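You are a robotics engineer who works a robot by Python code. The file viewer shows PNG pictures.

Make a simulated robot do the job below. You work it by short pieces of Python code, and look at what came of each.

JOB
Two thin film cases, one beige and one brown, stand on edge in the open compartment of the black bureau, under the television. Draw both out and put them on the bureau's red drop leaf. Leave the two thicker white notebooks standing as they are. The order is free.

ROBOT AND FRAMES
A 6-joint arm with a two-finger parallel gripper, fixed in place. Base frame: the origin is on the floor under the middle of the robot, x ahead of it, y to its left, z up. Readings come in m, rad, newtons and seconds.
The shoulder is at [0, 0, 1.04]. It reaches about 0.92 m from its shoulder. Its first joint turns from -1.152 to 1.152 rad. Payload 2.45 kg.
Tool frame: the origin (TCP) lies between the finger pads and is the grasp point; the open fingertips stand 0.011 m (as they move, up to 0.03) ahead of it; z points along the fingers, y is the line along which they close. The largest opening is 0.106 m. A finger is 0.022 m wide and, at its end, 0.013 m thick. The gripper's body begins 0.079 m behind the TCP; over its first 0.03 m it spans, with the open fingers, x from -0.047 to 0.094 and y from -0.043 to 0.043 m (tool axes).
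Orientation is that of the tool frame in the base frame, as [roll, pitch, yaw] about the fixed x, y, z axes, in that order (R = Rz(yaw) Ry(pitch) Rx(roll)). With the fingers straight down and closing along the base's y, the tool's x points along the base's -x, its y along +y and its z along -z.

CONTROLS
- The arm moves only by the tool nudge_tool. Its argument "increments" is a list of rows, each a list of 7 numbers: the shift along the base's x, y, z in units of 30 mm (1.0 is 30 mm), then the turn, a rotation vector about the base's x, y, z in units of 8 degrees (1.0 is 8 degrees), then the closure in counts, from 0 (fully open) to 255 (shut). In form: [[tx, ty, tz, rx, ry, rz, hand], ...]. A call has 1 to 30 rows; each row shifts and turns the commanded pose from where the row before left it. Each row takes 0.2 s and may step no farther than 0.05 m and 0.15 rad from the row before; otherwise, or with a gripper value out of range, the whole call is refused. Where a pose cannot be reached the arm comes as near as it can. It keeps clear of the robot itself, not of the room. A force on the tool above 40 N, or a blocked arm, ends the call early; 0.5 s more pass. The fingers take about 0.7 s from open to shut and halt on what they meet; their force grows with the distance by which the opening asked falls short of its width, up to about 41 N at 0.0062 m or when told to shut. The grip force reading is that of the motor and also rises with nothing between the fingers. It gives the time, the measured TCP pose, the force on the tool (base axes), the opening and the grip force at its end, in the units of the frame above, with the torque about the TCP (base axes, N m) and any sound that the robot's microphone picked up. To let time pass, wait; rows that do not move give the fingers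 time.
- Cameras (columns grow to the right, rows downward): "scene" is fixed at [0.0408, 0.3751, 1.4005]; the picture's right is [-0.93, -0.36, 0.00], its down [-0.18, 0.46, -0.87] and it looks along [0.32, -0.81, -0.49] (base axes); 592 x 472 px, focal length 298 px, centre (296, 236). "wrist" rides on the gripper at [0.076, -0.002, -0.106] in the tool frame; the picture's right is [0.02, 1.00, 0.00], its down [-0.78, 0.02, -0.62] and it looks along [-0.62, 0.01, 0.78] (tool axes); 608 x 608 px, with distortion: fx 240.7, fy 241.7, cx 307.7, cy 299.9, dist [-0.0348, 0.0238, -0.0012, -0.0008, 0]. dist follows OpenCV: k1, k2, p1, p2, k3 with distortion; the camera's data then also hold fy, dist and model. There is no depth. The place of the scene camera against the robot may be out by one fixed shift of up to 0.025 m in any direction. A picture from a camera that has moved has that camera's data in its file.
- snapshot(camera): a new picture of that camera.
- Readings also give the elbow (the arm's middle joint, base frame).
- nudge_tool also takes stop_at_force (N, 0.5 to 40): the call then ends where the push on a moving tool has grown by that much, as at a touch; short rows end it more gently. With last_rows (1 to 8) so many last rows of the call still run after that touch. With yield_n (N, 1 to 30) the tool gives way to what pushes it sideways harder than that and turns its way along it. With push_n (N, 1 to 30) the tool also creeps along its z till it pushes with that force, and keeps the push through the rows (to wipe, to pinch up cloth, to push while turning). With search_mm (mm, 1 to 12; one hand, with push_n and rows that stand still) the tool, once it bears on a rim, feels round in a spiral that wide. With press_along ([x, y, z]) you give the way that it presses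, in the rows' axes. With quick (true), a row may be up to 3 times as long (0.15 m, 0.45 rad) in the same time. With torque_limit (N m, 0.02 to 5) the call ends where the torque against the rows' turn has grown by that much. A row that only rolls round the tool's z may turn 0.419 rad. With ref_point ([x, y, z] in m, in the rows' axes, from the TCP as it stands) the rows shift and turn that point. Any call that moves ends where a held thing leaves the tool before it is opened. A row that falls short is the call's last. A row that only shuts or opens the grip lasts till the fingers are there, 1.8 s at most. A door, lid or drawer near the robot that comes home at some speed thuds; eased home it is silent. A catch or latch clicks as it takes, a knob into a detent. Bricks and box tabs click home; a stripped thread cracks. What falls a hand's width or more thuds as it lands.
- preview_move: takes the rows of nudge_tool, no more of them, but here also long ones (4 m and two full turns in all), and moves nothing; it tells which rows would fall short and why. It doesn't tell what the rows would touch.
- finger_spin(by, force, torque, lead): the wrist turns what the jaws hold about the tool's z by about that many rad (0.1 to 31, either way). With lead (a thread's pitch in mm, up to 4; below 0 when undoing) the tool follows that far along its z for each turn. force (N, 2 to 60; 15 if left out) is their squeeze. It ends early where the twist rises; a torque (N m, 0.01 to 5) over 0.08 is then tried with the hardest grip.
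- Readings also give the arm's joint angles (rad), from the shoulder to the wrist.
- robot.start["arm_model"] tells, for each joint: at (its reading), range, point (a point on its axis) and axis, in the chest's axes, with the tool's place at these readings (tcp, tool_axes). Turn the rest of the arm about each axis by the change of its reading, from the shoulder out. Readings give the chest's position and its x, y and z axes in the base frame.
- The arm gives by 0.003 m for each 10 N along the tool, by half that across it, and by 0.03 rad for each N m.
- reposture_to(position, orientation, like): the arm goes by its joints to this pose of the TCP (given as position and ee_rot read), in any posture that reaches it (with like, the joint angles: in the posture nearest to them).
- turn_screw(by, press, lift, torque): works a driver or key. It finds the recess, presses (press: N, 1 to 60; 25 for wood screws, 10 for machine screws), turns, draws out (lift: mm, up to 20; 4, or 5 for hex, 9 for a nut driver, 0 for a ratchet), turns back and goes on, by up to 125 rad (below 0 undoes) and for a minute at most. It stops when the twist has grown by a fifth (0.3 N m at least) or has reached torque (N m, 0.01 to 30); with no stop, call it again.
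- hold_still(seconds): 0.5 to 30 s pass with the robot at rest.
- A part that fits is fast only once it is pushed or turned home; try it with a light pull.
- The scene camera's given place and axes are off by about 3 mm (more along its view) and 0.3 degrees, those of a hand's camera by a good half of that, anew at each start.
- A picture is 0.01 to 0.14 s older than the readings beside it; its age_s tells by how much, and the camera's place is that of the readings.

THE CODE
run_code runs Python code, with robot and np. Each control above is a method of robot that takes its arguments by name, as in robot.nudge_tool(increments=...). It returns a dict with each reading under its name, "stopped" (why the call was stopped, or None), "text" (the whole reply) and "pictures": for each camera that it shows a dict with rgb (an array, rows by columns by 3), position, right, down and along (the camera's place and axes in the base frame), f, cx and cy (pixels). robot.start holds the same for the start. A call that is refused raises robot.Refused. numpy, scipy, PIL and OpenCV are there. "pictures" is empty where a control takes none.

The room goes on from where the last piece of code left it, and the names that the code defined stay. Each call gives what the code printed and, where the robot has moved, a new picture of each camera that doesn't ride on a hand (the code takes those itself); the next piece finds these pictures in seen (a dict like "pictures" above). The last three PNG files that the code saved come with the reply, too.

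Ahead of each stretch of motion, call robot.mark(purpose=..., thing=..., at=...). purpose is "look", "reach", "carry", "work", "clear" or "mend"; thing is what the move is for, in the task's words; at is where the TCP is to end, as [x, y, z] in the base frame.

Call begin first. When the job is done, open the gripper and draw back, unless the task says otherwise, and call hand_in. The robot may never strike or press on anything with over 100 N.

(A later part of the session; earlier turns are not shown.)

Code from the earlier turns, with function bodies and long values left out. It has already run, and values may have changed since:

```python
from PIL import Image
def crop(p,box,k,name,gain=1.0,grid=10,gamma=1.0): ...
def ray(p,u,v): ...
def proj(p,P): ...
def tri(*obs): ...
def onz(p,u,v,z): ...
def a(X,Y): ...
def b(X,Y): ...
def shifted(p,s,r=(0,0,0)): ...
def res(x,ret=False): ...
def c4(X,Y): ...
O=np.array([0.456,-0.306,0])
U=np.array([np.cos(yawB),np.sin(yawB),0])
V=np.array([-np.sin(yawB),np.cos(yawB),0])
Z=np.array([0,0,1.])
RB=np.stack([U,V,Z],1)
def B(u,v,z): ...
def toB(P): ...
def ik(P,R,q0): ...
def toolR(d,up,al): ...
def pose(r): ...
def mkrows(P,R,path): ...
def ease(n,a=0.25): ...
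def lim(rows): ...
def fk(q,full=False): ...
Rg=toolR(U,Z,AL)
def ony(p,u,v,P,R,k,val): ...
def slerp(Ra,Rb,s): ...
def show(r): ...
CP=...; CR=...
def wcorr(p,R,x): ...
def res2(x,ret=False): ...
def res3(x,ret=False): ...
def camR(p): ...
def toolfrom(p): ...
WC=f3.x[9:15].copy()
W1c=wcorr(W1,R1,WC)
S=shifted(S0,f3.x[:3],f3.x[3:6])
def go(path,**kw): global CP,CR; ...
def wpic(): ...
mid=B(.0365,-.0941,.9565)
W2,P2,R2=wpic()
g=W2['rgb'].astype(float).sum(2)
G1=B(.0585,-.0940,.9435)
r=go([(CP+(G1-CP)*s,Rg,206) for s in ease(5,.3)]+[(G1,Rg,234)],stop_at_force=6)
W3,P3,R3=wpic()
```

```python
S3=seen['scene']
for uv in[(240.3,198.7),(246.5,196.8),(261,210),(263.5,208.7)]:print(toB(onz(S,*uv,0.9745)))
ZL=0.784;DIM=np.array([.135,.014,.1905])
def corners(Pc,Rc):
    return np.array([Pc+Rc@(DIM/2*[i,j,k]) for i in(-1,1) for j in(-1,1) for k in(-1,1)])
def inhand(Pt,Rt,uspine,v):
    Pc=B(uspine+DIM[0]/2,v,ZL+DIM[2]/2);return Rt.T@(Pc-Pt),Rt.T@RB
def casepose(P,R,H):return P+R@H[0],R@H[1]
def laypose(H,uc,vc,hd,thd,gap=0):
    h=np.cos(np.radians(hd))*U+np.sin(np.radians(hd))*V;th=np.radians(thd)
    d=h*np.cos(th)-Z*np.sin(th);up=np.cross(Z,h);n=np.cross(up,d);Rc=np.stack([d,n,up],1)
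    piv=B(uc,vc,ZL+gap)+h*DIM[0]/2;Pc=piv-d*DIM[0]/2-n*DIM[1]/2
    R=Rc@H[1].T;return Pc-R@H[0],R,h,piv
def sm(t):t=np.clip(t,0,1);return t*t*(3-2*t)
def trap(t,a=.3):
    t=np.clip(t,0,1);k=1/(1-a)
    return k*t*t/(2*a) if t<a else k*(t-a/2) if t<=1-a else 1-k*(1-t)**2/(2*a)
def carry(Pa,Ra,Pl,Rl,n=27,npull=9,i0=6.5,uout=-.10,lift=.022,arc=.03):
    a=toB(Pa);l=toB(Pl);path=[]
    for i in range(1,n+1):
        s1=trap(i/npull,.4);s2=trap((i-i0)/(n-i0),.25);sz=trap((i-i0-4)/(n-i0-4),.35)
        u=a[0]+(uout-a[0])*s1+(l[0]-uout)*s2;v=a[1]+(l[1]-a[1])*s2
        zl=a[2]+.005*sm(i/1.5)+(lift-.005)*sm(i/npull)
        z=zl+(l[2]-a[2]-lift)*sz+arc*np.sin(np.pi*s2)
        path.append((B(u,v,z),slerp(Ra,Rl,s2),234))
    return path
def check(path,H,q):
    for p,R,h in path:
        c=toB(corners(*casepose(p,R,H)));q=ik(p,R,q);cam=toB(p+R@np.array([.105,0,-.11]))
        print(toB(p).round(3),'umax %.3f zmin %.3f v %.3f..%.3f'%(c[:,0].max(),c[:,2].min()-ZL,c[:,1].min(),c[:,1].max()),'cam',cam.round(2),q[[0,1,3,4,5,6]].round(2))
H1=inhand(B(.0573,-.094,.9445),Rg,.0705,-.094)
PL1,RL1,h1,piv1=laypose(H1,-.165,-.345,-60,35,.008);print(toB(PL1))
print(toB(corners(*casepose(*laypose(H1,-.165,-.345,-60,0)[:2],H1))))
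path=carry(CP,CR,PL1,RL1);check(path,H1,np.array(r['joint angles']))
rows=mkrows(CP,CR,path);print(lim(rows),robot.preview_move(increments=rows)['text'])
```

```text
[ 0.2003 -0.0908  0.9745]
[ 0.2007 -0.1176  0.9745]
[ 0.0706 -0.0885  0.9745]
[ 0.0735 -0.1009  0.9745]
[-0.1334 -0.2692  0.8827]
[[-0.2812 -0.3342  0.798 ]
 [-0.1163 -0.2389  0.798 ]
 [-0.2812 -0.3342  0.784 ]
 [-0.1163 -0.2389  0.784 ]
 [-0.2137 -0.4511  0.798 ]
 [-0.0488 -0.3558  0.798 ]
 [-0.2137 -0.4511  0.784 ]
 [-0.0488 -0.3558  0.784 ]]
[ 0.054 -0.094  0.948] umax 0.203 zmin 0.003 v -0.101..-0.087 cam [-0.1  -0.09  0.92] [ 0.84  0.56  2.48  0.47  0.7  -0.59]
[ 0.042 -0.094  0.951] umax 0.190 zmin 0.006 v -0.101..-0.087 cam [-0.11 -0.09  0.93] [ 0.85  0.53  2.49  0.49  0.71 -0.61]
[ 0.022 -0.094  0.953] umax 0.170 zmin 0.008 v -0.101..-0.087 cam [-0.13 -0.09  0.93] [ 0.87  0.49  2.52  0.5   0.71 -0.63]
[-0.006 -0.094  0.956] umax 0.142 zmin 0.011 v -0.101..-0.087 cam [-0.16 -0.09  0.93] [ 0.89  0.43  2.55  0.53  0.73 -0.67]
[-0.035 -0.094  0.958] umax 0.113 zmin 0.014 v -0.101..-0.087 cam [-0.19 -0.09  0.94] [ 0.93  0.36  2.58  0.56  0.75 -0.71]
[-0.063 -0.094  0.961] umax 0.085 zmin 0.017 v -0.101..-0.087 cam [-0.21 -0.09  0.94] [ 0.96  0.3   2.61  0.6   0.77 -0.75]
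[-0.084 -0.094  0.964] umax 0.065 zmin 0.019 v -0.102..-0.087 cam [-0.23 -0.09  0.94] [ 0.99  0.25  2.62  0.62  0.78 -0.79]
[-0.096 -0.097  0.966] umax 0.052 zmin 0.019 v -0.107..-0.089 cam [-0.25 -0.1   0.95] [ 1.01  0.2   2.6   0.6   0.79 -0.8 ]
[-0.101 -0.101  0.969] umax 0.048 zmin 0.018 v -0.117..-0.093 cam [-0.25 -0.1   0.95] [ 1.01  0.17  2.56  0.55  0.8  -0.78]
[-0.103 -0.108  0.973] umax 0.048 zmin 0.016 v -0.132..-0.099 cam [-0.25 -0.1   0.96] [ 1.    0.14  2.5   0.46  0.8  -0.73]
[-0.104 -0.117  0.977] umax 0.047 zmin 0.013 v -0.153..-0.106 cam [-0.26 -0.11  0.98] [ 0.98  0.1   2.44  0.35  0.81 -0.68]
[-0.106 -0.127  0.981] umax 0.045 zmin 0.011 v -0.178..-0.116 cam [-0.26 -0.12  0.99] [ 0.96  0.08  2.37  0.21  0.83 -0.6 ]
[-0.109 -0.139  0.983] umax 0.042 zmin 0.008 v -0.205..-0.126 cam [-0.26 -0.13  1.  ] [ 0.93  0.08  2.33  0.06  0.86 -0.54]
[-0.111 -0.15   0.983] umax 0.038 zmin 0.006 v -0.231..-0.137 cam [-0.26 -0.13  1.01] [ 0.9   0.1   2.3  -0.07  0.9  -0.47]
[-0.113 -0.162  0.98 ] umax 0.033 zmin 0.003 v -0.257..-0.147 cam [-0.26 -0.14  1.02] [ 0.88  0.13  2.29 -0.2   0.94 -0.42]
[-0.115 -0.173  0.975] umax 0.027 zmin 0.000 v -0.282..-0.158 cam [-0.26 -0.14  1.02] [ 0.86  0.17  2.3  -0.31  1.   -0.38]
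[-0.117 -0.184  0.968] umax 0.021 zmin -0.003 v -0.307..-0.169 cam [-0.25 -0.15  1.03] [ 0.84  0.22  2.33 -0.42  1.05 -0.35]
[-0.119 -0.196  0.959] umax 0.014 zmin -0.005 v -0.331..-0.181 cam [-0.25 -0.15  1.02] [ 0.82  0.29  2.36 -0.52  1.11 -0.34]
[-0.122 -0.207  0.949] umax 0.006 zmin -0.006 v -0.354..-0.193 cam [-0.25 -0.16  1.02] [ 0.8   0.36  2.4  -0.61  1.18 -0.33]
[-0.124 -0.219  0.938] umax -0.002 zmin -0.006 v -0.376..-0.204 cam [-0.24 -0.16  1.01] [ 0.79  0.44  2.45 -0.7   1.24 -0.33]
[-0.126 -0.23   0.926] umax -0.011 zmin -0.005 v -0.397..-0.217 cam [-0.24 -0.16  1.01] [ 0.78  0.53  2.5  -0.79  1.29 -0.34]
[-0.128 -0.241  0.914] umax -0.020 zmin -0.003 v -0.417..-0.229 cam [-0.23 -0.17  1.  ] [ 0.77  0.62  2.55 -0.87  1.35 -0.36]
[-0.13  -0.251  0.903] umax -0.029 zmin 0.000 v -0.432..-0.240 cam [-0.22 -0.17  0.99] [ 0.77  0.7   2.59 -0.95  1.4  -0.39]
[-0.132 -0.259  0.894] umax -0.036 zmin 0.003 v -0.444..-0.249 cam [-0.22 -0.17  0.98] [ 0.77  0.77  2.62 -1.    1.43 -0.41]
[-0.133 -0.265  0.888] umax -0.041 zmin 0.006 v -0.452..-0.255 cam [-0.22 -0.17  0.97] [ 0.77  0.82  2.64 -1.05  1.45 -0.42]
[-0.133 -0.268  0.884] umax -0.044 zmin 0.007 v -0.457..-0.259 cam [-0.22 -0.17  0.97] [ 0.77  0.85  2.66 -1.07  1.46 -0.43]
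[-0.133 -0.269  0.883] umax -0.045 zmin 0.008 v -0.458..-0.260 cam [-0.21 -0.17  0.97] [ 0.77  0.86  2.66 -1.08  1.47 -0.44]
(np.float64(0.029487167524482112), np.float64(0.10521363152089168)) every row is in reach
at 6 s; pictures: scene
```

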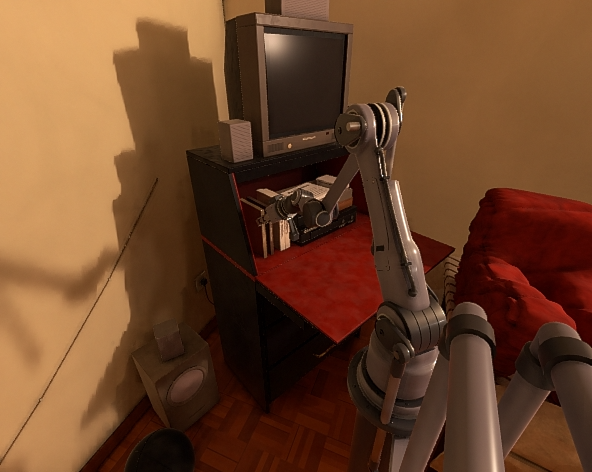

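```python
def carry(Pa,Ra,Pl,Rl,H,n=27,npull=10,i0=7,uout=-.125,clr=.028):
    a=toB(Pa);l=toB(Pl);path=[]
    cend=corners(*casepose(Pl,Rl,H))[:,2].min()-ZL
    for i in range(1,n+1):
        s1=trap(i/npull,.4);s2=trap((i-i0)/(n-i0),.25)
        u=a[0]+(uout-a[0])*s1+(l[0]-uout)*s2;v=a[1]+(l[1]-a[1])*s2
        R=slerp(Ra,Rl,s2)
        low=corners(*casepose(np.zeros(3),R,H))[:,2].min()
        c=.005*sm(i/1.5)+(clr-.005)*sm(i/npull)+(cend-clr)*sm((i-(n-7))/7)
        path.append((B(u,v,ZL+c-low),R,234))
    return path
path=carry(CP,CR,PL1,RL1,H1);check(path,H1,np.array(r['joint angles']))
rows=mkrows(CP,CR,path);pv=robot.preview_move(increments=rows)['text'];print(lim(rows),pv)
ok=all(toB(corners(*casepose(p,R,H1)))[:,0].max()<.03 or toB(corners(*casepose(p,R,H1)))[:,1].min()>-.112 for p,R,_ in path);print(ok)
if ok and pv.startswith('every'):
    robot.mark(purpose='carry',thing='beige film case',at=[float(x) for x in PL1])
    r=go(path)
    W4,P4,R4=wpic()
    Image.fromarray(W4['rgb']).resize((1216,1216),Image.LANCZOS).save('w.png')
```

```text
[ 0.055 -0.094  0.949] umax 0.203 zmin 0.004 v -0.101..-0.087 cam [-0.1  -0.09  0.93] [ 0.84  0.56  2.47  0.47  0.7  -0.59]
[ 0.043 -0.094  0.952] umax 0.191 zmin 0.007 v -0.101..-0.087 cam [-0.11 -0.09  0.93] [ 0.85  0.53  2.48  0.48  0.71 -0.6 ]
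[ 0.024 -0.094  0.954] umax 0.172 zmin 0.010 v -0.101..-0.087 cam [-0.13 -0.09  0.93] [ 0.86  0.49  2.51  0.5   0.71 -0.63]
[-0.003 -0.094  0.958] umax 0.146 zmin 0.013 v -0.101..-0.087 cam [-0.15 -0.09  0.93] [ 0.89  0.43  2.54  0.53  0.73 -0.66]
[-0.033 -0.094  0.961] umax 0.115 zmin 0.016 v -0.101..-0.087 cam [-0.18 -0.09  0.94] [ 0.92  0.36  2.57  0.56  0.74 -0.71]
[-0.064 -0.094  0.964] umax 0.084 zmin 0.020 v -0.101..-0.087 cam [-0.21 -0.09  0.94] [ 0.96  0.28  2.59  0.6   0.77 -0.75]
[-0.091 -0.094  0.968] umax 0.058 zmin 0.023 v -0.101..-0.087 cam [-0.24 -0.09  0.94] [ 1.    0.22  2.61  0.63  0.79 -0.8 ]
[-0.11  -0.095  0.971] umax 0.039 zmin 0.026 v -0.104..-0.088 cam [-0.26 -0.09  0.95] [ 1.03  0.16  2.6   0.64  0.81 -0.83]
[-0.121 -0.099  0.976] umax 0.028 zmin 0.027 v -0.112..-0.091 cam [-0.27 -0.1   0.96] [ 1.05  0.1   2.55  0.61  0.82 -0.83]
[-0.126 -0.105  0.982] umax 0.025 zmin 0.028 v -0.125..-0.096 cam [-0.28 -0.1   0.97] [ 1.04  0.05  2.48  0.54  0.82 -0.8 ]
[-0.126 -0.113  0.989] umax 0.025 zmin 0.028 v -0.144..-0.103 cam [-0.28 -0.11  0.98] [ 1.02  0.01  2.4   0.43  0.82 -0.75]
[-0.126 -0.123  0.996] umax 0.025 zmin 0.028 v -0.168..-0.112 cam [-0.28 -0.12  1.  ] [ 1.   -0.02  2.32  0.29  0.83 -0.67]
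[-0.127 -0.135  1.001] umax 0.024 zmin 0.028 v -0.195..-0.123 cam [-0.28 -0.12  1.02] [ 0.97 -0.03  2.26  0.14  0.85 -0.6 ]
[-0.128 -0.147  1.005] umax 0.022 zmin 0.028 v -0.223..-0.133 cam [-0.28 -0.13  1.03] [ 0.94 -0.01  2.22 -0.01  0.88 -0.52]
[-0.128 -0.158  1.005] umax 0.019 zmin 0.028 v -0.249..-0.144 cam [-0.27 -0.14  1.04] [ 0.91  0.01  2.2  -0.15  0.93 -0.46]
[-0.129 -0.17   1.004] umax 0.015 zmin 0.028 v -0.276..-0.155 cam [-0.27 -0.14  1.05] [ 0.88  0.05  2.19 -0.27  0.98 -0.41]
[-0.129 -0.182  1.   ] umax 0.010 zmin 0.028 v -0.301..-0.167 cam [-0.27 -0.15  1.06] [ 0.85  0.1   2.21 -0.39  1.03 -0.37]
[-0.13  -0.193  0.993] umax 0.005 zmin 0.028 v -0.326..-0.178 cam [-0.26 -0.15  1.06] [ 0.83  0.16  2.24 -0.49  1.1  -0.35]
[-0.13  -0.205  0.985] umax -0.001 zmin 0.028 v -0.350..-0.190 cam [-0.26 -0.15  1.05] [ 0.81  0.24  2.28 -0.59  1.16 -0.34]
[-0.131 -0.217  0.974] umax -0.008 zmin 0.028 v -0.373..-0.202 cam [-0.25 -0.16  1.05] [ 0.8   0.32  2.33 -0.69  1.22 -0.34]
[-0.131 -0.228  0.96 ] umax -0.016 zmin 0.027 v -0.394..-0.215 cam [-0.24 -0.16  1.04] [ 0.78  0.41  2.39 -0.78  1.28 -0.34]
[-0.132 -0.24   0.942] umax -0.023 zmin 0.024 v -0.414..-0.227 cam [-0.23 -0.17  1.03] [ 0.78  0.52  2.47 -0.86  1.34 -0.36]
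[-0.133 -0.25   0.924] umax -0.031 zmin 0.020 v -0.431..-0.239 cam [-0.23 -0.17  1.01] [ 0.77  0.63  2.54 -0.94  1.39 -0.38]
[-0.133 -0.259  0.907] umax -0.037 zmin 0.016 v -0.443..-0.248 cam [-0.22 -0.17  0.99] [ 0.77  0.73  2.59 -1.    1.43 -0.41]
[-0.133 -0.265  0.894] umax -0.041 zmin 0.012 v -0.452..-0.255 cam [-0.22 -0.17  0.98] [ 0.77  0.8   2.63 -1.04  1.45 -0.42]
[-0.133 -0.268  0.886] umax -0.044 zmin 0.009 v -0.456..-0.259 cam [-0.22 -0.17  0.97] [ 0.77  0.84  2.65 -1.07  1.46 -0.43]
[-0.133 -0.269  0.883] umax -0.045 zmin 0.008 v -0.458..-0.260 cam [-0.21 -0.17  0.97] [ 0.77  0.86  2.66 -1.08  1.47 -0.44]
(np.float64(0.030772187016489042), np.float64(0.107843972308914)) every row is in reach
True
{'stopped': None, 'time': 12.0, 'position': [0.214, -0.4839, 0.8838], 'ee_rot': [-2.094, -0.337, 2.676], 'contact_force': [1.1, 0.3, -0.3], 'wrist_torque': [0.07, -0.05, -0.03], 'grip_width': 0.0141, 'grasp_force': 26.1, 'joint angles': [0.77, 0.853, 0.0, 2.66, -1.079, 1.466, -0.44], 'elbow': [0.1696, -0.165, 1.2455], "joints allow a turn about the tool's z of": [3.316, -2.443], 'chest position': [-0.0009, -0.0001, 1.0403], 'chest axes': [[1.0, 0.0, 0.0], [0.0, 1.0, 0.0], [0.0, 0.0, 1.0]]}
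B [-0.1353 -0.2681  0.8838]
tool [-0.1346 -0.2677  0.8836] [-0.0046  0.4968 -0.8678]
at 12 s; pictures: scene, w.png
```

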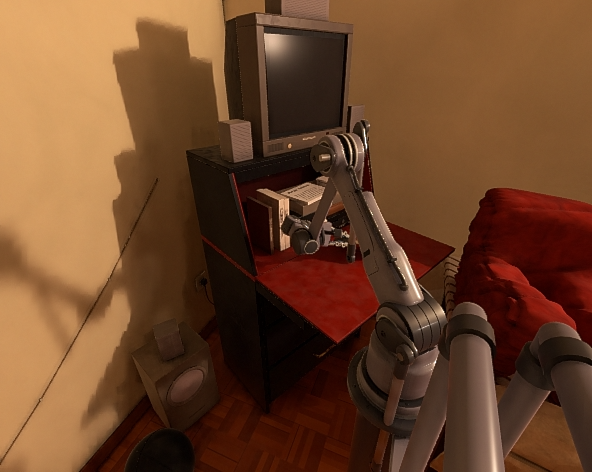

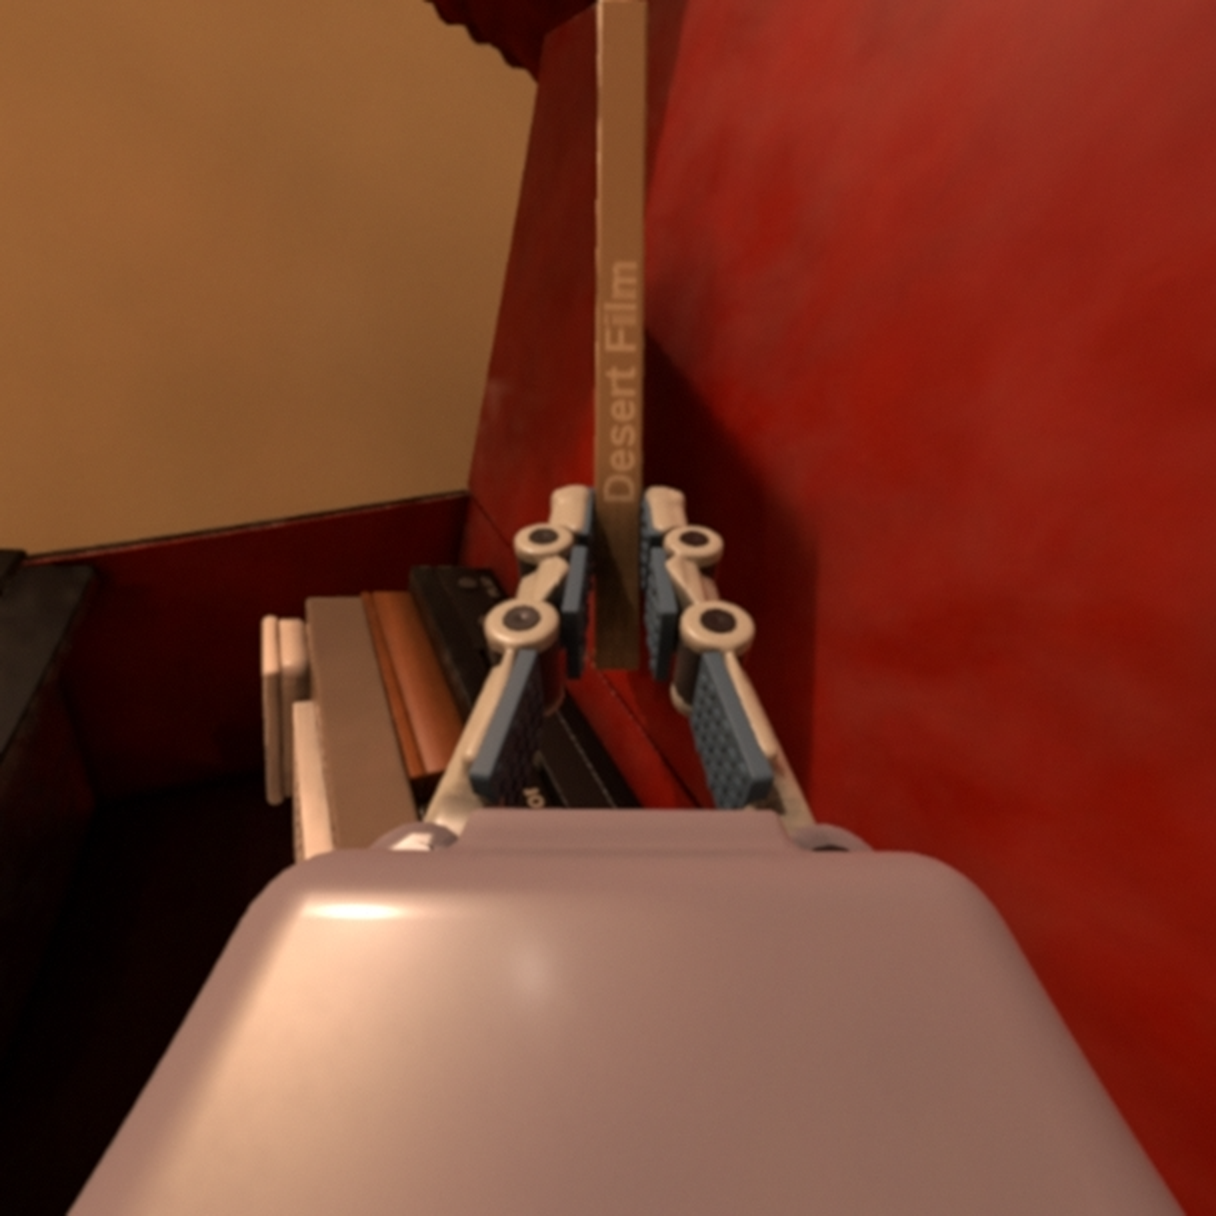

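```python
PT1=CP-Z*.008
robot.mark(purpose='carry',thing='beige film case',at=[float(x) for x in PT1])
r=go([(CP-Z*.002*i,CR,234) for i in range(1,7)],stop_at_force=2)
W5,P5,R5=wpic()
print(toB(corners(*casepose(P5,R5,H1))))
crop(W5,(205,130,425,365),5,'a.png',1.5,gamma=0.8)
```

```text
{'stopped': "stopped in row 6: the force on the tool changed by as much as was asked; the commanded pose now lies on the row's line, as far along as the tool got", 'time': 13.8, 'position': [0.215, -0.4848, 0.8736], 'ee_rot': [-2.089, -0.335, 2.677], 'contact_force': [1.1, -0.3, 0.7], 'wrist_torque': [-0.08, -0.03, 0.02], 'grip_width': 0.0141, 'grasp_force': 26.6, 'joint angles': [0.77, 0.883, 0.0, 2.684, -1.08, 1.464, -0.438], 'elbow': [0.1723, -0.1647, 1.2393], "joints allow a turn about the tool's z of": [3.316, -2.443], 'chest position': [-0.0009, -0.0001, 1.0403], 'chest axes': [[1.0, 0.0, 0.0], [0.0, 1.0, 0.0], [0.0, 0.0, 1.0]], 'stopped in row 6': "the force on the tool changed by as much as was asked; the commanded pose now lies on the row's line, as far along as the tool got"}
B [-0.134  -0.2685  0.8736]
tool [-0.1346 -0.2689  0.8731] [-0.0062  0.4951 -0.8688]
[[-0.2658 -0.3625  0.8713]
 [-0.1012 -0.2666  0.8713]
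 [-0.2699 -0.3556  0.8598]
 [-0.1053 -0.2597  0.8598]
 [-0.2101 -0.4581  0.794 ]
 [-0.0455 -0.3622  0.794 ]
 [-0.2142 -0.4511  0.7825]
 [-0.0496 -0.3552  0.7825]]
at 14 s; pictures: scene, a.png
```

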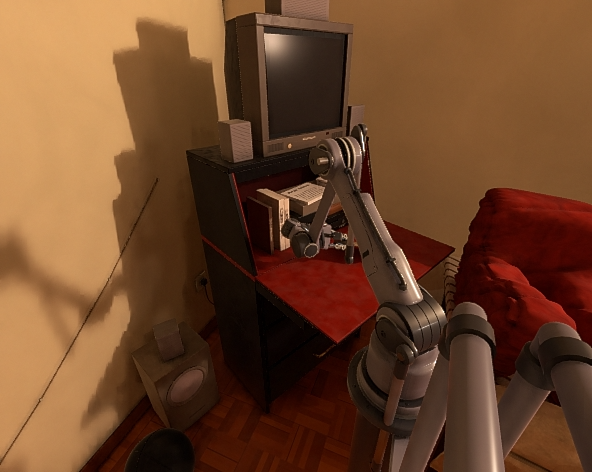

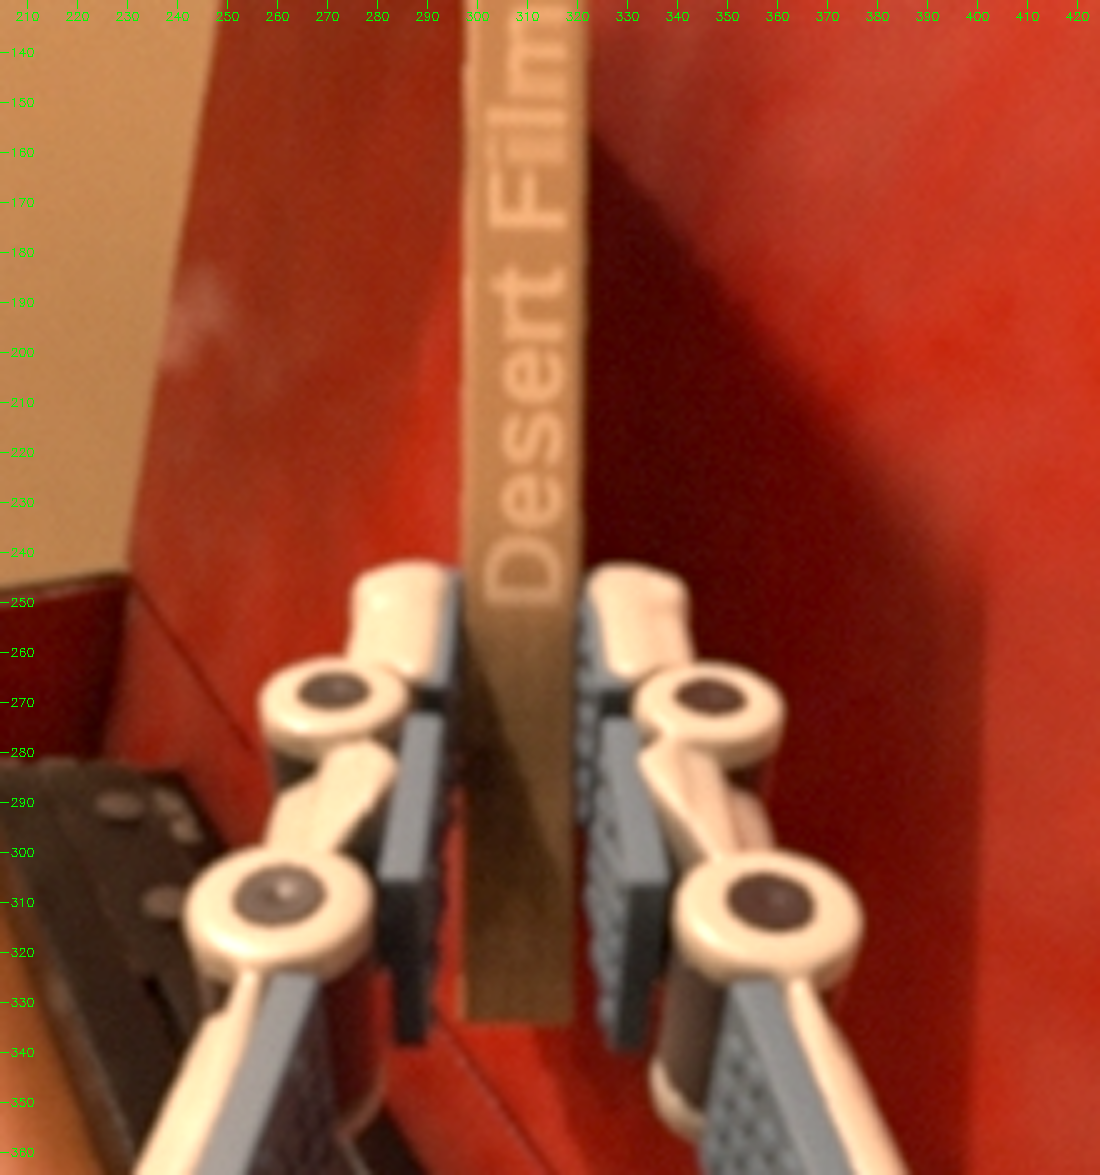

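```python
CP=B(-.1334,-.2692,.8725)
def fingerpts(w):
    y=w/2
    return np.array([[x,yy,zz] for x in(-.011,.011) for yy,zz in((y,.031),(y+.0137,.027))]+[[x,y+.0126+.008*np.cos(t),zz+.008*np.sin(t)] for x in(-.0135,.0135) for zz in(-.002,-.034) for t in np.linspace(-1,1.5,6)]+[[-.047,.043,-.079]])
def release(Pt,R,h,thd=35,w=.036,cnt=168,clr=.004,n=8,back=.036):
    th=np.radians(thd);L=DIM[0];nrm=R[:,1]
    Sp=lambda f:-h*L*np.cos(f)+Z*L*np.sin(f)
    tcp=lambda f:Pt+Sp(f)-Sp(th)-nrm*(w-.014)/2
    low=(fingerpts(w)@R.T)[:,2].min()
    fs=np.linspace(0,th,400);fe=[f for f in fs if tcp(f)[2]+low>ZL+clr][0]
    f1=th-(w-.014)/2/L
    path=[(Pt,R,cnt)]
    for s in ease(n,.3):path.append((tcp(f1+(fe-f1)*s),R,cnt))
    Pe=path[-1][0];print('end angle',np.degrees(fe))
    for s in ease(4,.35):path.append((Pe-h*back*s,R,cnt))
    return path
path=release(CP,CR,h1)
q=np.array(r['joint angles'])
for p,R,c in path:
    q=ik(p,R,q);print(toB(p),round((fingerpts(.036)@R.T+p)[:,2].min()-ZL,4),q.round(2))
rows=mkrows(CP,CR,path);pv=robot.preview_move(increments=rows)['text'];print(lim(rows),pv)
if pv.startswith('every'):
    robot.mark(purpose='carry',thing='beige film case',at=[float(x) for x in path[8][0]])
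    r=go(path)
    W6,P6,R6=wpic()
    Image.fromarray(W6['rgb']).resize((1216,1216),Image.LANCZOS).save('w.png')
```

```text
end angle 11.228070175438596
[-0.1334 -0.2692  0.8725] 0.0462 [ 0.77  0.89  0.    2.68 -1.08  1.47 -0.44]
[-0.1336 -0.2688  0.8708] 0.0445 [ 0.77  0.89  0.    2.69 -1.08  1.47 -0.44]
[-0.1348 -0.2668  0.8665] 0.0402 [ 0.77  0.9   0.    2.7  -1.08  1.47 -0.44]
[-0.1365 -0.2638  0.8593] 0.033 [ 0.76  0.92  0.    2.72 -1.08  1.48 -0.43]
[-0.1381 -0.2611  0.852 ] 0.0257 [ 0.76  0.94  0.    2.75 -1.08  1.48 -0.43]
[-0.1394 -0.2589  0.8445] 0.0182 [ 0.75  0.96  0.    2.77 -1.08  1.48 -0.43]
[-0.1404 -0.257   0.8368] 0.0106 [ 0.75  0.98  0.    2.79 -1.08  1.49 -0.43]
[-0.141 -0.256  0.832] 0.0057 [ 0.75  1.    0.    2.8  -1.08  1.49 -0.43]
[-0.1412 -0.2558  0.8304] 0.0041 [ 0.75  1.    0.    2.8  -1.08  1.49 -0.43]
[-0.1435 -0.2517  0.8304] 0.0041 [ 0.74  1.    0.    2.81 -1.08  1.49 -0.42]
[-0.1502 -0.2402  0.8304] 0.0041 [ 0.72  0.99  0.    2.84 -1.08  1.51 -0.41]
[-0.1568 -0.2287  0.8304] 0.0041 [ 0.7   0.98  0.    2.87 -1.08  1.53 -0.4 ]
[-0.1592 -0.2246  0.8304] 0.0041 [ 0.69  0.98  0.    2.88 -1.08  1.54 -0.4 ]
(np.float64(0.013263157894736857), np.float64(0.0)) every row is in reach
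{'stopped': None, 'time': 17.1, 'position': [0.2111, -0.4346, 0.832], 'ee_rot': [-2.09, -0.333, 2.677], 'contact_force': [0.5, 0.7, 0.1], 'wrist_torque': [0.02, 0.01, 0.0], 'grip_width': 0.0365, 'grasp_force': 0.1, 'joint angles': [0.689, 0.969, 0.0, 2.878, -1.082, 1.534, -0.4], 'elbow': [0.2017, -0.1646, 1.2165], "joints allow a turn about the tool's z of": [3.316, -2.618], 'chest position': [-0.0009, -0.0001, 1.0403], 'chest axes': [[1.0, 0.0, 0.0], [0.0, 1.0, 0.0], [0.0, 0.0, 1.0]]}
B [-0.1602 -0.2255  0.832 ]
tool [-0.1594 -0.2239  0.8339] [-0.0054  0.4934 -0.8698]
at 17 s; pictures: scene, w.png
```

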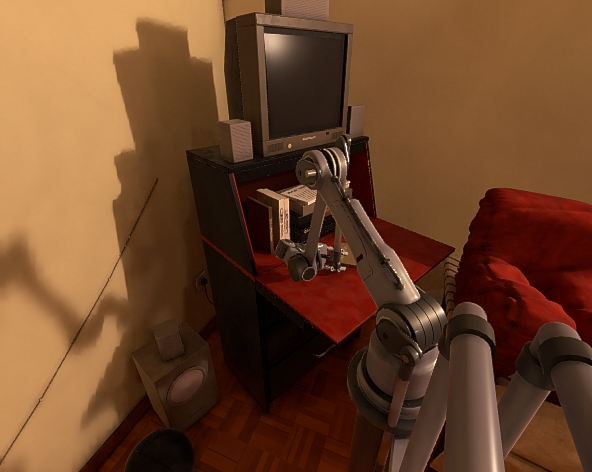

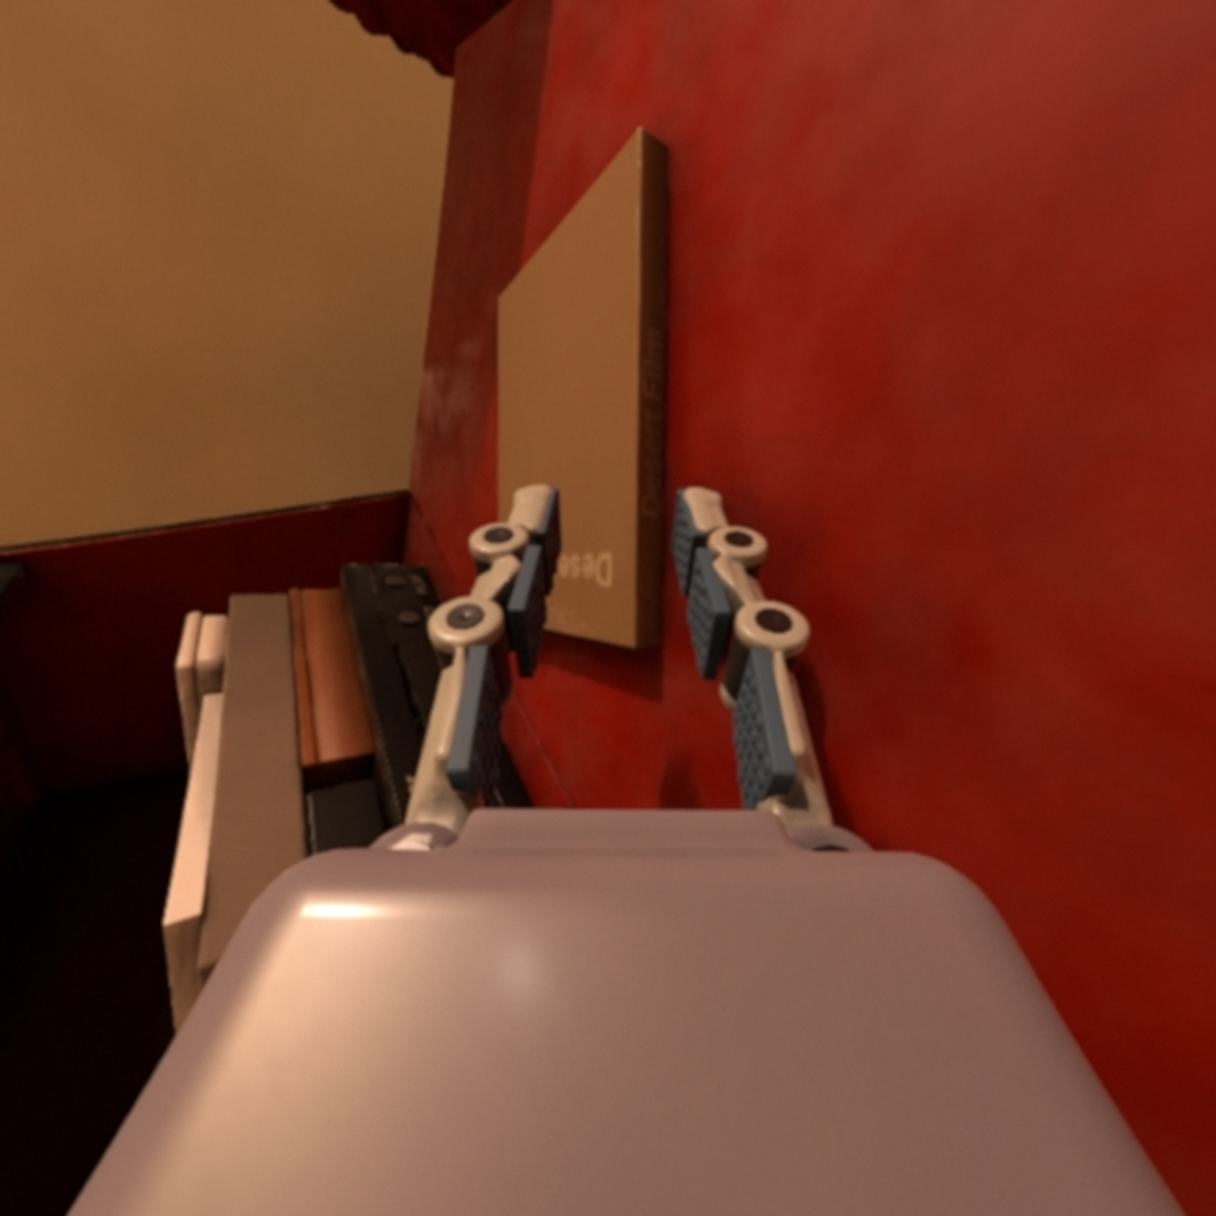

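```python
beige=np.array([toB(onz(W6,x/2-.25,y/2-.25,ZL+.014)) for x,y in[(641,127),(499,297),(636,647)]]);print(beige)
G2=B(.0615,-.1255,.9425)
H2=inhand(G2+B(-.0012,0,.001)-O,Rg,.0707,-.1255)
for uc,vc,hd in[(-.165,-.15,-60),(-.15,-.15,-60),(-.155,-.155,-65),(-.16,-.15,-70)]:
    Pl,Rl,h,piv=laypose(H2,uc,vc,hd,35,0)
    c=toB(corners(*casepose(*laypose(H2,uc,vc,hd,0)[:2],H2)))[[2,3,6,7],:2]
    e=beige[2,:2]-beige[0,:2];e/=np.linalg.norm(e);nn=np.array([-e[1],e[0]])
    pth=release(Pl,Rl,h);print(uc,vc,hd,c.round(3).tolist(),'gap',((c-beige[0,:2])@nn).min())
    for k in(0,8,12):print('   ',ik(pth[k][0],Rl,q).round(2),toB(pth[k][0]-.226*Rl[:,2]))
Pp2=B(.03,-.1255,.962)
def reach2(Pa,Ra,Pb,Rb,ha,hb,n=20):
    a,b_=toB(Pa),toB(Pb);c1=a+[-.005,.02,.09];c2=b_+[-.12,0,.05];path=[]
    for i in range(1,n+1):
        s=trap(i/n,.25);p=(1-s)**3*a+3*s*(1-s)**2*c1+3*s*s*(1-s)*c2+s**3*b_
        path.append((B(*p),slerp(Ra,Rb,trap((i-1)/(n-2),.2)),round(ha+(hb-ha)*sm((i-3)/8))))
    return path
path=reach2(CP,CR,Pp2,Rg,168,197)
q=np.array(r['joint angles'])
for p,R,c in path:
    q=ik(p,R,q);fp=toB(fingerpts(.036)@R.T+p);print(toB(p).round(3),'fz %.3f fu %.3f'%(fp[:,2].min()-ZL,fp[:,0].max()),toB(p+R@np.array([.105,0,-.11])).round(2),q.round(2),c)
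rows=mkrows(CP,CR,path);pv=robot.preview_move(increments=rows)['text'];print(lim(rows),pv)
```

```text
[[-0.2813 -0.3403  0.798 ]
 [-0.2124 -0.4585  0.798 ]
 [-0.1167 -0.2418  0.798 ]]
end angle 10.964912280701755
-0.165 -0.15 -60 [[-0.281, -0.139], [-0.116, -0.044], [-0.214, -0.256], [-0.049, -0.161]] gap 0.034648193118811156
    [ 0.35  0.86  0.    2.73 -1.06  1.84 -0.24] [-0.0967  0.1195  0.9793]
    [ 0.32  0.99  0.    2.84 -1.06  1.86 -0.22] [-0.1045  0.133   0.9366]
    [ 0.24  0.98  0.    2.88 -1.04  1.93 -0.18] [-0.1225  0.1642  0.9366]
end angle 10.964912280701755
-0.15 -0.15 -60 [[-0.266, -0.139], [-0.101, -0.044], [-0.199, -0.256], [-0.034, -0.161]] gap 0.02694836056836942
    [ 0.35  0.88  0.    2.69 -1.06  1.83 -0.24] [-0.0817  0.1195  0.9793]
    [ 0.32  1.01  0.    2.8  -1.06  1.86 -0.22] [-0.0895  0.133   0.9366]
    [ 0.25  0.99  0.    2.83 -1.05  1.93 -0.18] [-0.1075  0.1642  0.9366]
end angle 10.964912280701755
-0.155 -0.155 -65 [[-0.27, -0.134], [-0.097, -0.054], [-0.213, -0.256], [-0.04, -0.176]] gap 0.017276730590381553
    [ 0.38  0.91  0.    2.64 -1.05  1.88 -0.21] [-0.0635  0.1075  0.9793]
    [ 0.35  1.03  0.    2.74 -1.05  1.91 -0.19] [-0.0701  0.1217  0.9366]
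    [ 0.28  1.01  0.    2.77 -1.03  1.97 -0.15] [-0.0853  0.1543  0.9366]
end angle 10.964912280701755
-0.16 -0.15 -70 [[-0.273, -0.119], [-0.094, -0.054], [-0.226, -0.246], [-0.047, -0.181]] gap 0.01677239969136916
    [ 0.39  0.94  0.    2.59 -1.04  1.95 -0.17] [-0.046   0.1035  0.9793]
    [ 0.36  1.05  0.    2.69 -1.03  1.98 -0.15] [-0.0513  0.1182  0.9366]
    [ 0.29  1.04  0.    2.71 -1.02  2.04 -0.11] [-0.0636  0.1521  0.9366]
[-0.159 -0.224  0.832] fz 0.006 fu -0.114 [-0.24 -0.13  0.92] [ 0.69  0.97  0.    2.88 -1.08  1.54 -0.4 ] 168
[-0.159 -0.223  0.838] fz 0.011 fu -0.115 [-0.24 -0.13  0.92] [ 0.69  0.94  0.    2.87 -1.07  1.53 -0.39] 168
[-0.159 -0.22   0.847] fz 0.020 fu -0.115 [-0.25 -0.13  0.93] [ 0.69  0.89  0.    2.84 -1.03  1.51 -0.38] 168
[-0.158 -0.216  0.859] fz 0.032 fu -0.115 [-0.25 -0.13  0.94] [ 0.7   0.8   0.    2.81 -0.97  1.46 -0.35] 169
[-0.155 -0.21   0.875] fz 0.048 fu -0.115 [-0.26 -0.13  0.96] [ 0.72  0.69  0.    2.75 -0.89  1.4  -0.33] 173
[-0.15  -0.203  0.892] fz 0.066 fu -0.113 [-0.26 -0.13  0.97] [ 0.73  0.57  0.    2.68 -0.8   1.33 -0.31] 177
[-0.143 -0.194  0.908] fz 0.082 fu -0.110 [-0.26 -0.14  0.98] [ 0.75  0.47  0.    2.6  -0.71  1.26 -0.3 ] 182
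[-0.134 -0.186  0.923] fz 0.097 fu -0.106 [-0.26 -0.13  0.99] [ 0.76  0.38  0.    2.53 -0.62  1.19 -0.3 ] 188
[-0.124 -0.177  0.937] fz 0.111 fu -0.101 [-0.26 -0.13  1.  ] [ 0.78  0.31  0.    2.46 -0.52  1.12 -0.3 ] 192
[-0.111 -0.168  0.949] fz 0.123 fu -0.090 [-0.25 -0.13  1.  ] [ 0.8   0.26  0.    2.4  -0.42  1.05 -0.32] 196
[-0.097 -0.159  0.959] fz 0.134 fu -0.074 [-0.24 -0.13  1.01] [ 0.82  0.23  0.    2.36 -0.31  0.99 -0.34] 197
[-0.082 -0.151  0.967] fz 0.144 fu -0.056 [-0.23 -0.13  1.  ] [ 0.84  0.22  0.    2.34 -0.19  0.93 -0.38] 197
[-0.065 -0.143  0.973] fz 0.152 fu -0.037 [-0.21 -0.13  1.  ] [ 0.86  0.23  0.    2.33 -0.06  0.88 -0.43] 197
[-0.046 -0.137  0.976] fz 0.157 fu -0.017 [-0.2  -0.13  0.99] [ 0.88  0.26  0.    2.34  0.08  0.83 -0.49] 197
[-0.026 -0.131  0.976] fz 0.160 fu 0.004 [-0.18 -0.13  0.98] [ 0.9   0.31  0.    2.36  0.23  0.8  -0.55] 197
[-0.007 -0.128  0.973] fz 0.159 fu 0.024 [-0.16 -0.12  0.97] [ 0.92  0.37  0.    2.39  0.37  0.77 -0.62] 197
[ 0.009 -0.126  0.97 ] fz 0.157 fu 0.040 [-0.14 -0.13  0.95] [ 0.93  0.43  0.    2.42  0.48  0.76 -0.68] 197
[ 0.02  -0.126  0.966] fz 0.155 fu 0.052 [-0.13 -0.13  0.94] [ 0.93  0.47  0.    2.44  0.55  0.75 -0.7 ] 197
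[ 0.028 -0.126  0.963] fz 0.152 fu 0.059 [-0.12 -0.13  0.94] [ 0.93  0.5   0.    2.45  0.56  0.75 -0.71] 197
[ 0.03  -0.126  0.962] fz 0.151 fu 0.062 [-0.12 -0.13  0.94] [ 0.93  0.51  0.    2.45  0.56  0.74 -0.71] 197
(np.float64(0.020730195567171976), np.float64(0.11233747115511873)) every row is in reach
at 17 s; pictures: scene
```

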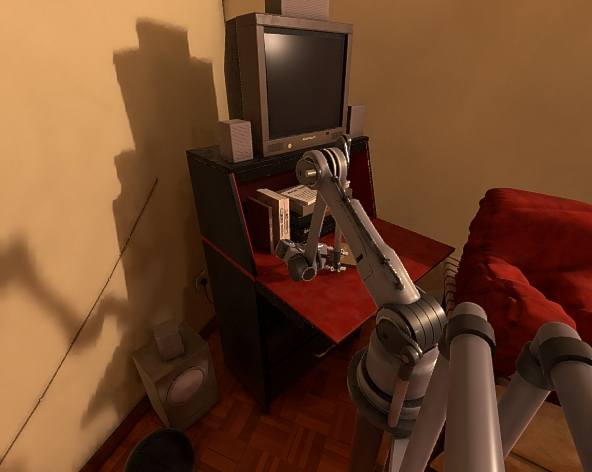

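```python
Pp2=B(.026,-.1255,.964)
path=reach2(CP,CR,Pp2,Rg,168,197,n=18)
rows=mkrows(CP,CR,path);pv=robot.preview_move(increments=rows)['text'];print(lim(rows),pv)
if pv.startswith('every'):
    robot.mark(purpose='reach',thing='brown film case',at=[float(x) for x in G2])
    r=go(path)
    W7,P7,R7=wpic()
    crop(W7,(170,0,425,365),3,'a.png',1.8,gamma=0.75,grid=20)
    crop(W7,(205,200,395,345),7,'b.png',2.0,gamma=0.75)
    print(W7['rgb'].astype(float).sum(2)[232:238,225:325].mean(0).round())
```

```text
(np.float64(0.022726262149335794), np.float64(0.12637965504950827)) every row is in reach
{'stopped': None, 'time': 21.2, 'position': [0.423, -0.4286, 0.9668], 'ee_rot': [-3.139, 0.955, 2.678], 'contact_force': [0.4, 0.5, 0.1], 'wrist_torque': [0.0, 0.01, -0.03], 'grip_width': 0.024, 'grasp_force': 0.1, 'joint angles': [0.929, 0.483, 0.0, 2.438, 0.562, 0.749, -0.712], 'elbow': [0.0851, -0.1153, 1.317], "joints allow a turn about the tool's z of": [3.665, -2.269], 'chest position': [-0.0009, -0.0001, 1.0403], 'chest axes': [[1.0, 0.0, 0.0], [0.0, 1.0, 0.0], [0.0, 0.0, 1.0]]}
B [ 0.026  -0.1243  0.9668]
tool [ 0.0253 -0.1245  0.9672] [-0.0043  1.      0.0017]
[305. 445. 526. 546. 548. 551. 556. 557. 558. 525. 406. 253. 232. 338.
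 446. 494. 428. 286. 275. 398. 463. 464. 418. 329. 272. 352. 474. 530.
 533. 495. 392. 245. 154. 140. 136. 127. 119. 113. 106.  96.  90.  83.
  76.  68.  65.  61.  57.  53.  51.  52.  50.  54.  59.  58.  58.  56.
  57.  58.  59.  60.  61.  61.  62.  59.  60.  59.  60.  58.  56.  60.
  59.  60.  59.  75.  93.  88.  82. 111. 152. 158. 134. 108.  99.  98.
  96. 100. 109. 135. 161. 149. 106.  76.  64.  40.  16.  10.   8.   9.
   8.   9.]
at 21 s; pictures: scene, a.png, b.png
```

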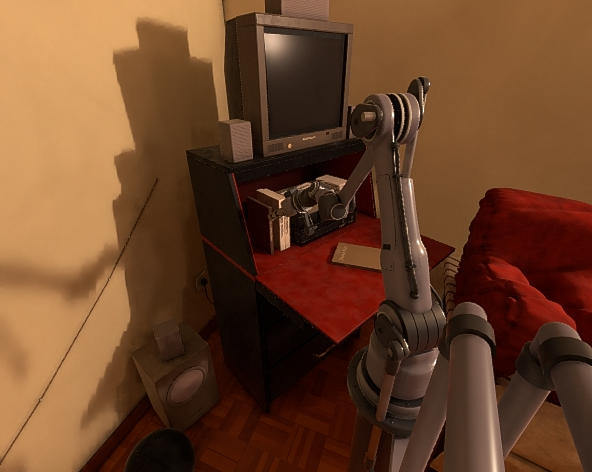

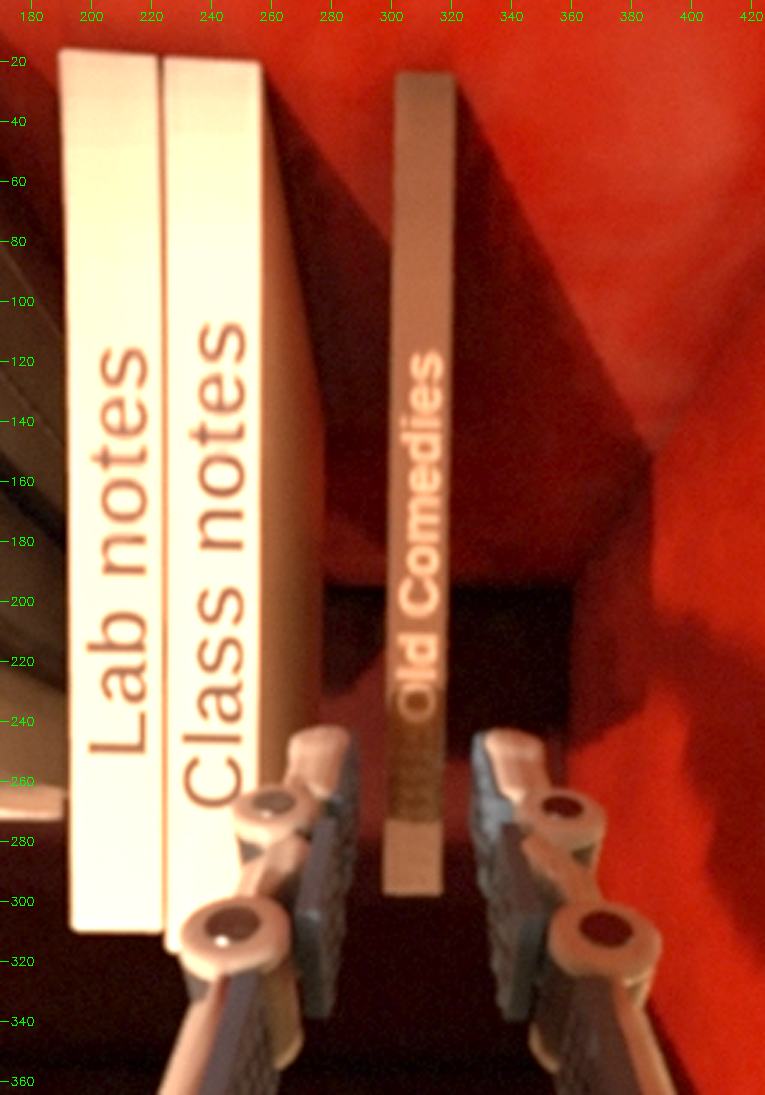

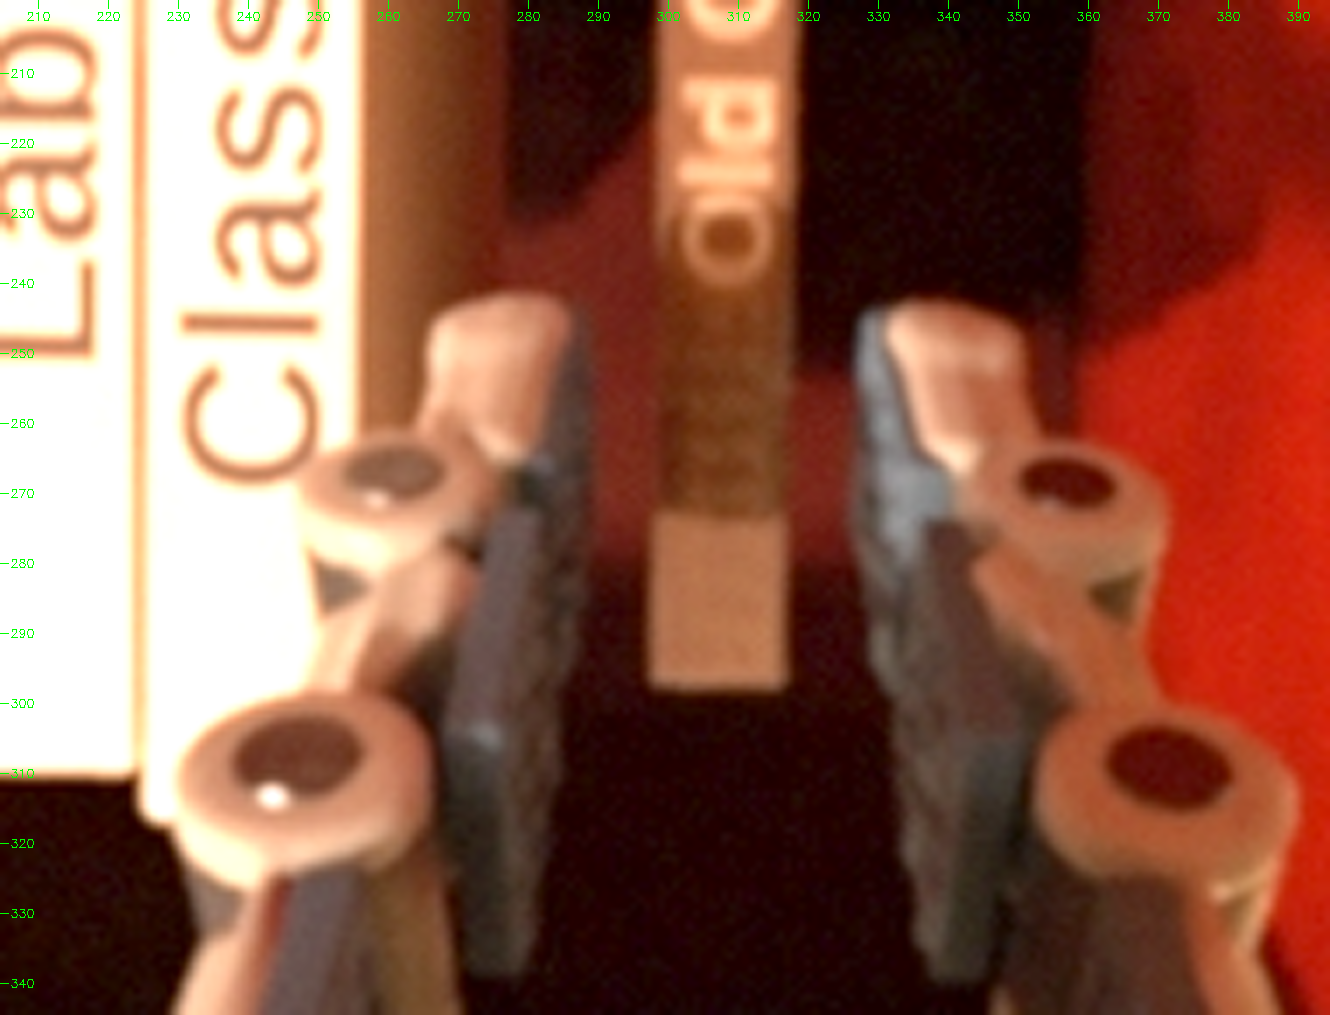

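```python
for n,uv in dict(cl=(256.2,235),brL=(298.3,222),brR=(318.2,222),top=(307,297.8)).items():
    X=ony(W7,*uv,O,RB,0,.0707);print(n,X,R7.T@(B(*X)-P7))
CP=B(.0263,-.1250,.9665)
G2=B(.0605,-.1255,.9425)
r=go([(CP+(G2-CP)*s,Rg,197) for s in ease(5,.3)]+[(G2,Rg,234)],stop_at_force=6)
W8,P8,R8=wpic()
crop(W8,(205,130,425,365),5,'a.png',2.0,gamma=0.75)
```

```text
cl [ 0.0707 -0.1626  0.9301] [ 0.0044 -0.0382  0.0584]
brL [ 0.0707 -0.1319  0.9201] [ 0.0124 -0.0075  0.0642]
brR [ 0.0707 -0.1173  0.9198] [0.0126 0.0071 0.0644]
top [ 0.0707 -0.1246  0.9753] [-0.0327 -0.0003  0.0325]
{'stopped': None, 'time': 24.0, 'position': [0.4539, -0.4458, 0.9439], 'ee_rot': [-3.137, 0.956, 2.679], 'contact_force': [-0.2, 0.2, -0.8], 'wrist_torque': [0.01, -0.01, 0.0], 'grip_width': 0.014, 'grasp_force': 26.3, 'joint angles': [0.897, 0.614, 0.0, 2.452, 0.532, 0.733, -0.674], 'elbow': [0.1116, -0.1425, 1.2952], "joints allow a turn about the tool's z of": [3.665, -2.269], 'chest position': [-0.0009, -0.0001, 1.0403], 'chest axes': [[1.0, 0.0, 0.0], [0.0, 1.0, 0.0], [0.0, 0.0, 1.0]]}
B [ 0.0614 -0.1256  0.9439]
tool [ 0.0593 -0.1248  0.9445] [-0.0049  1.0001 -0.0007]
at 24 s; pictures: scene, a.png
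```

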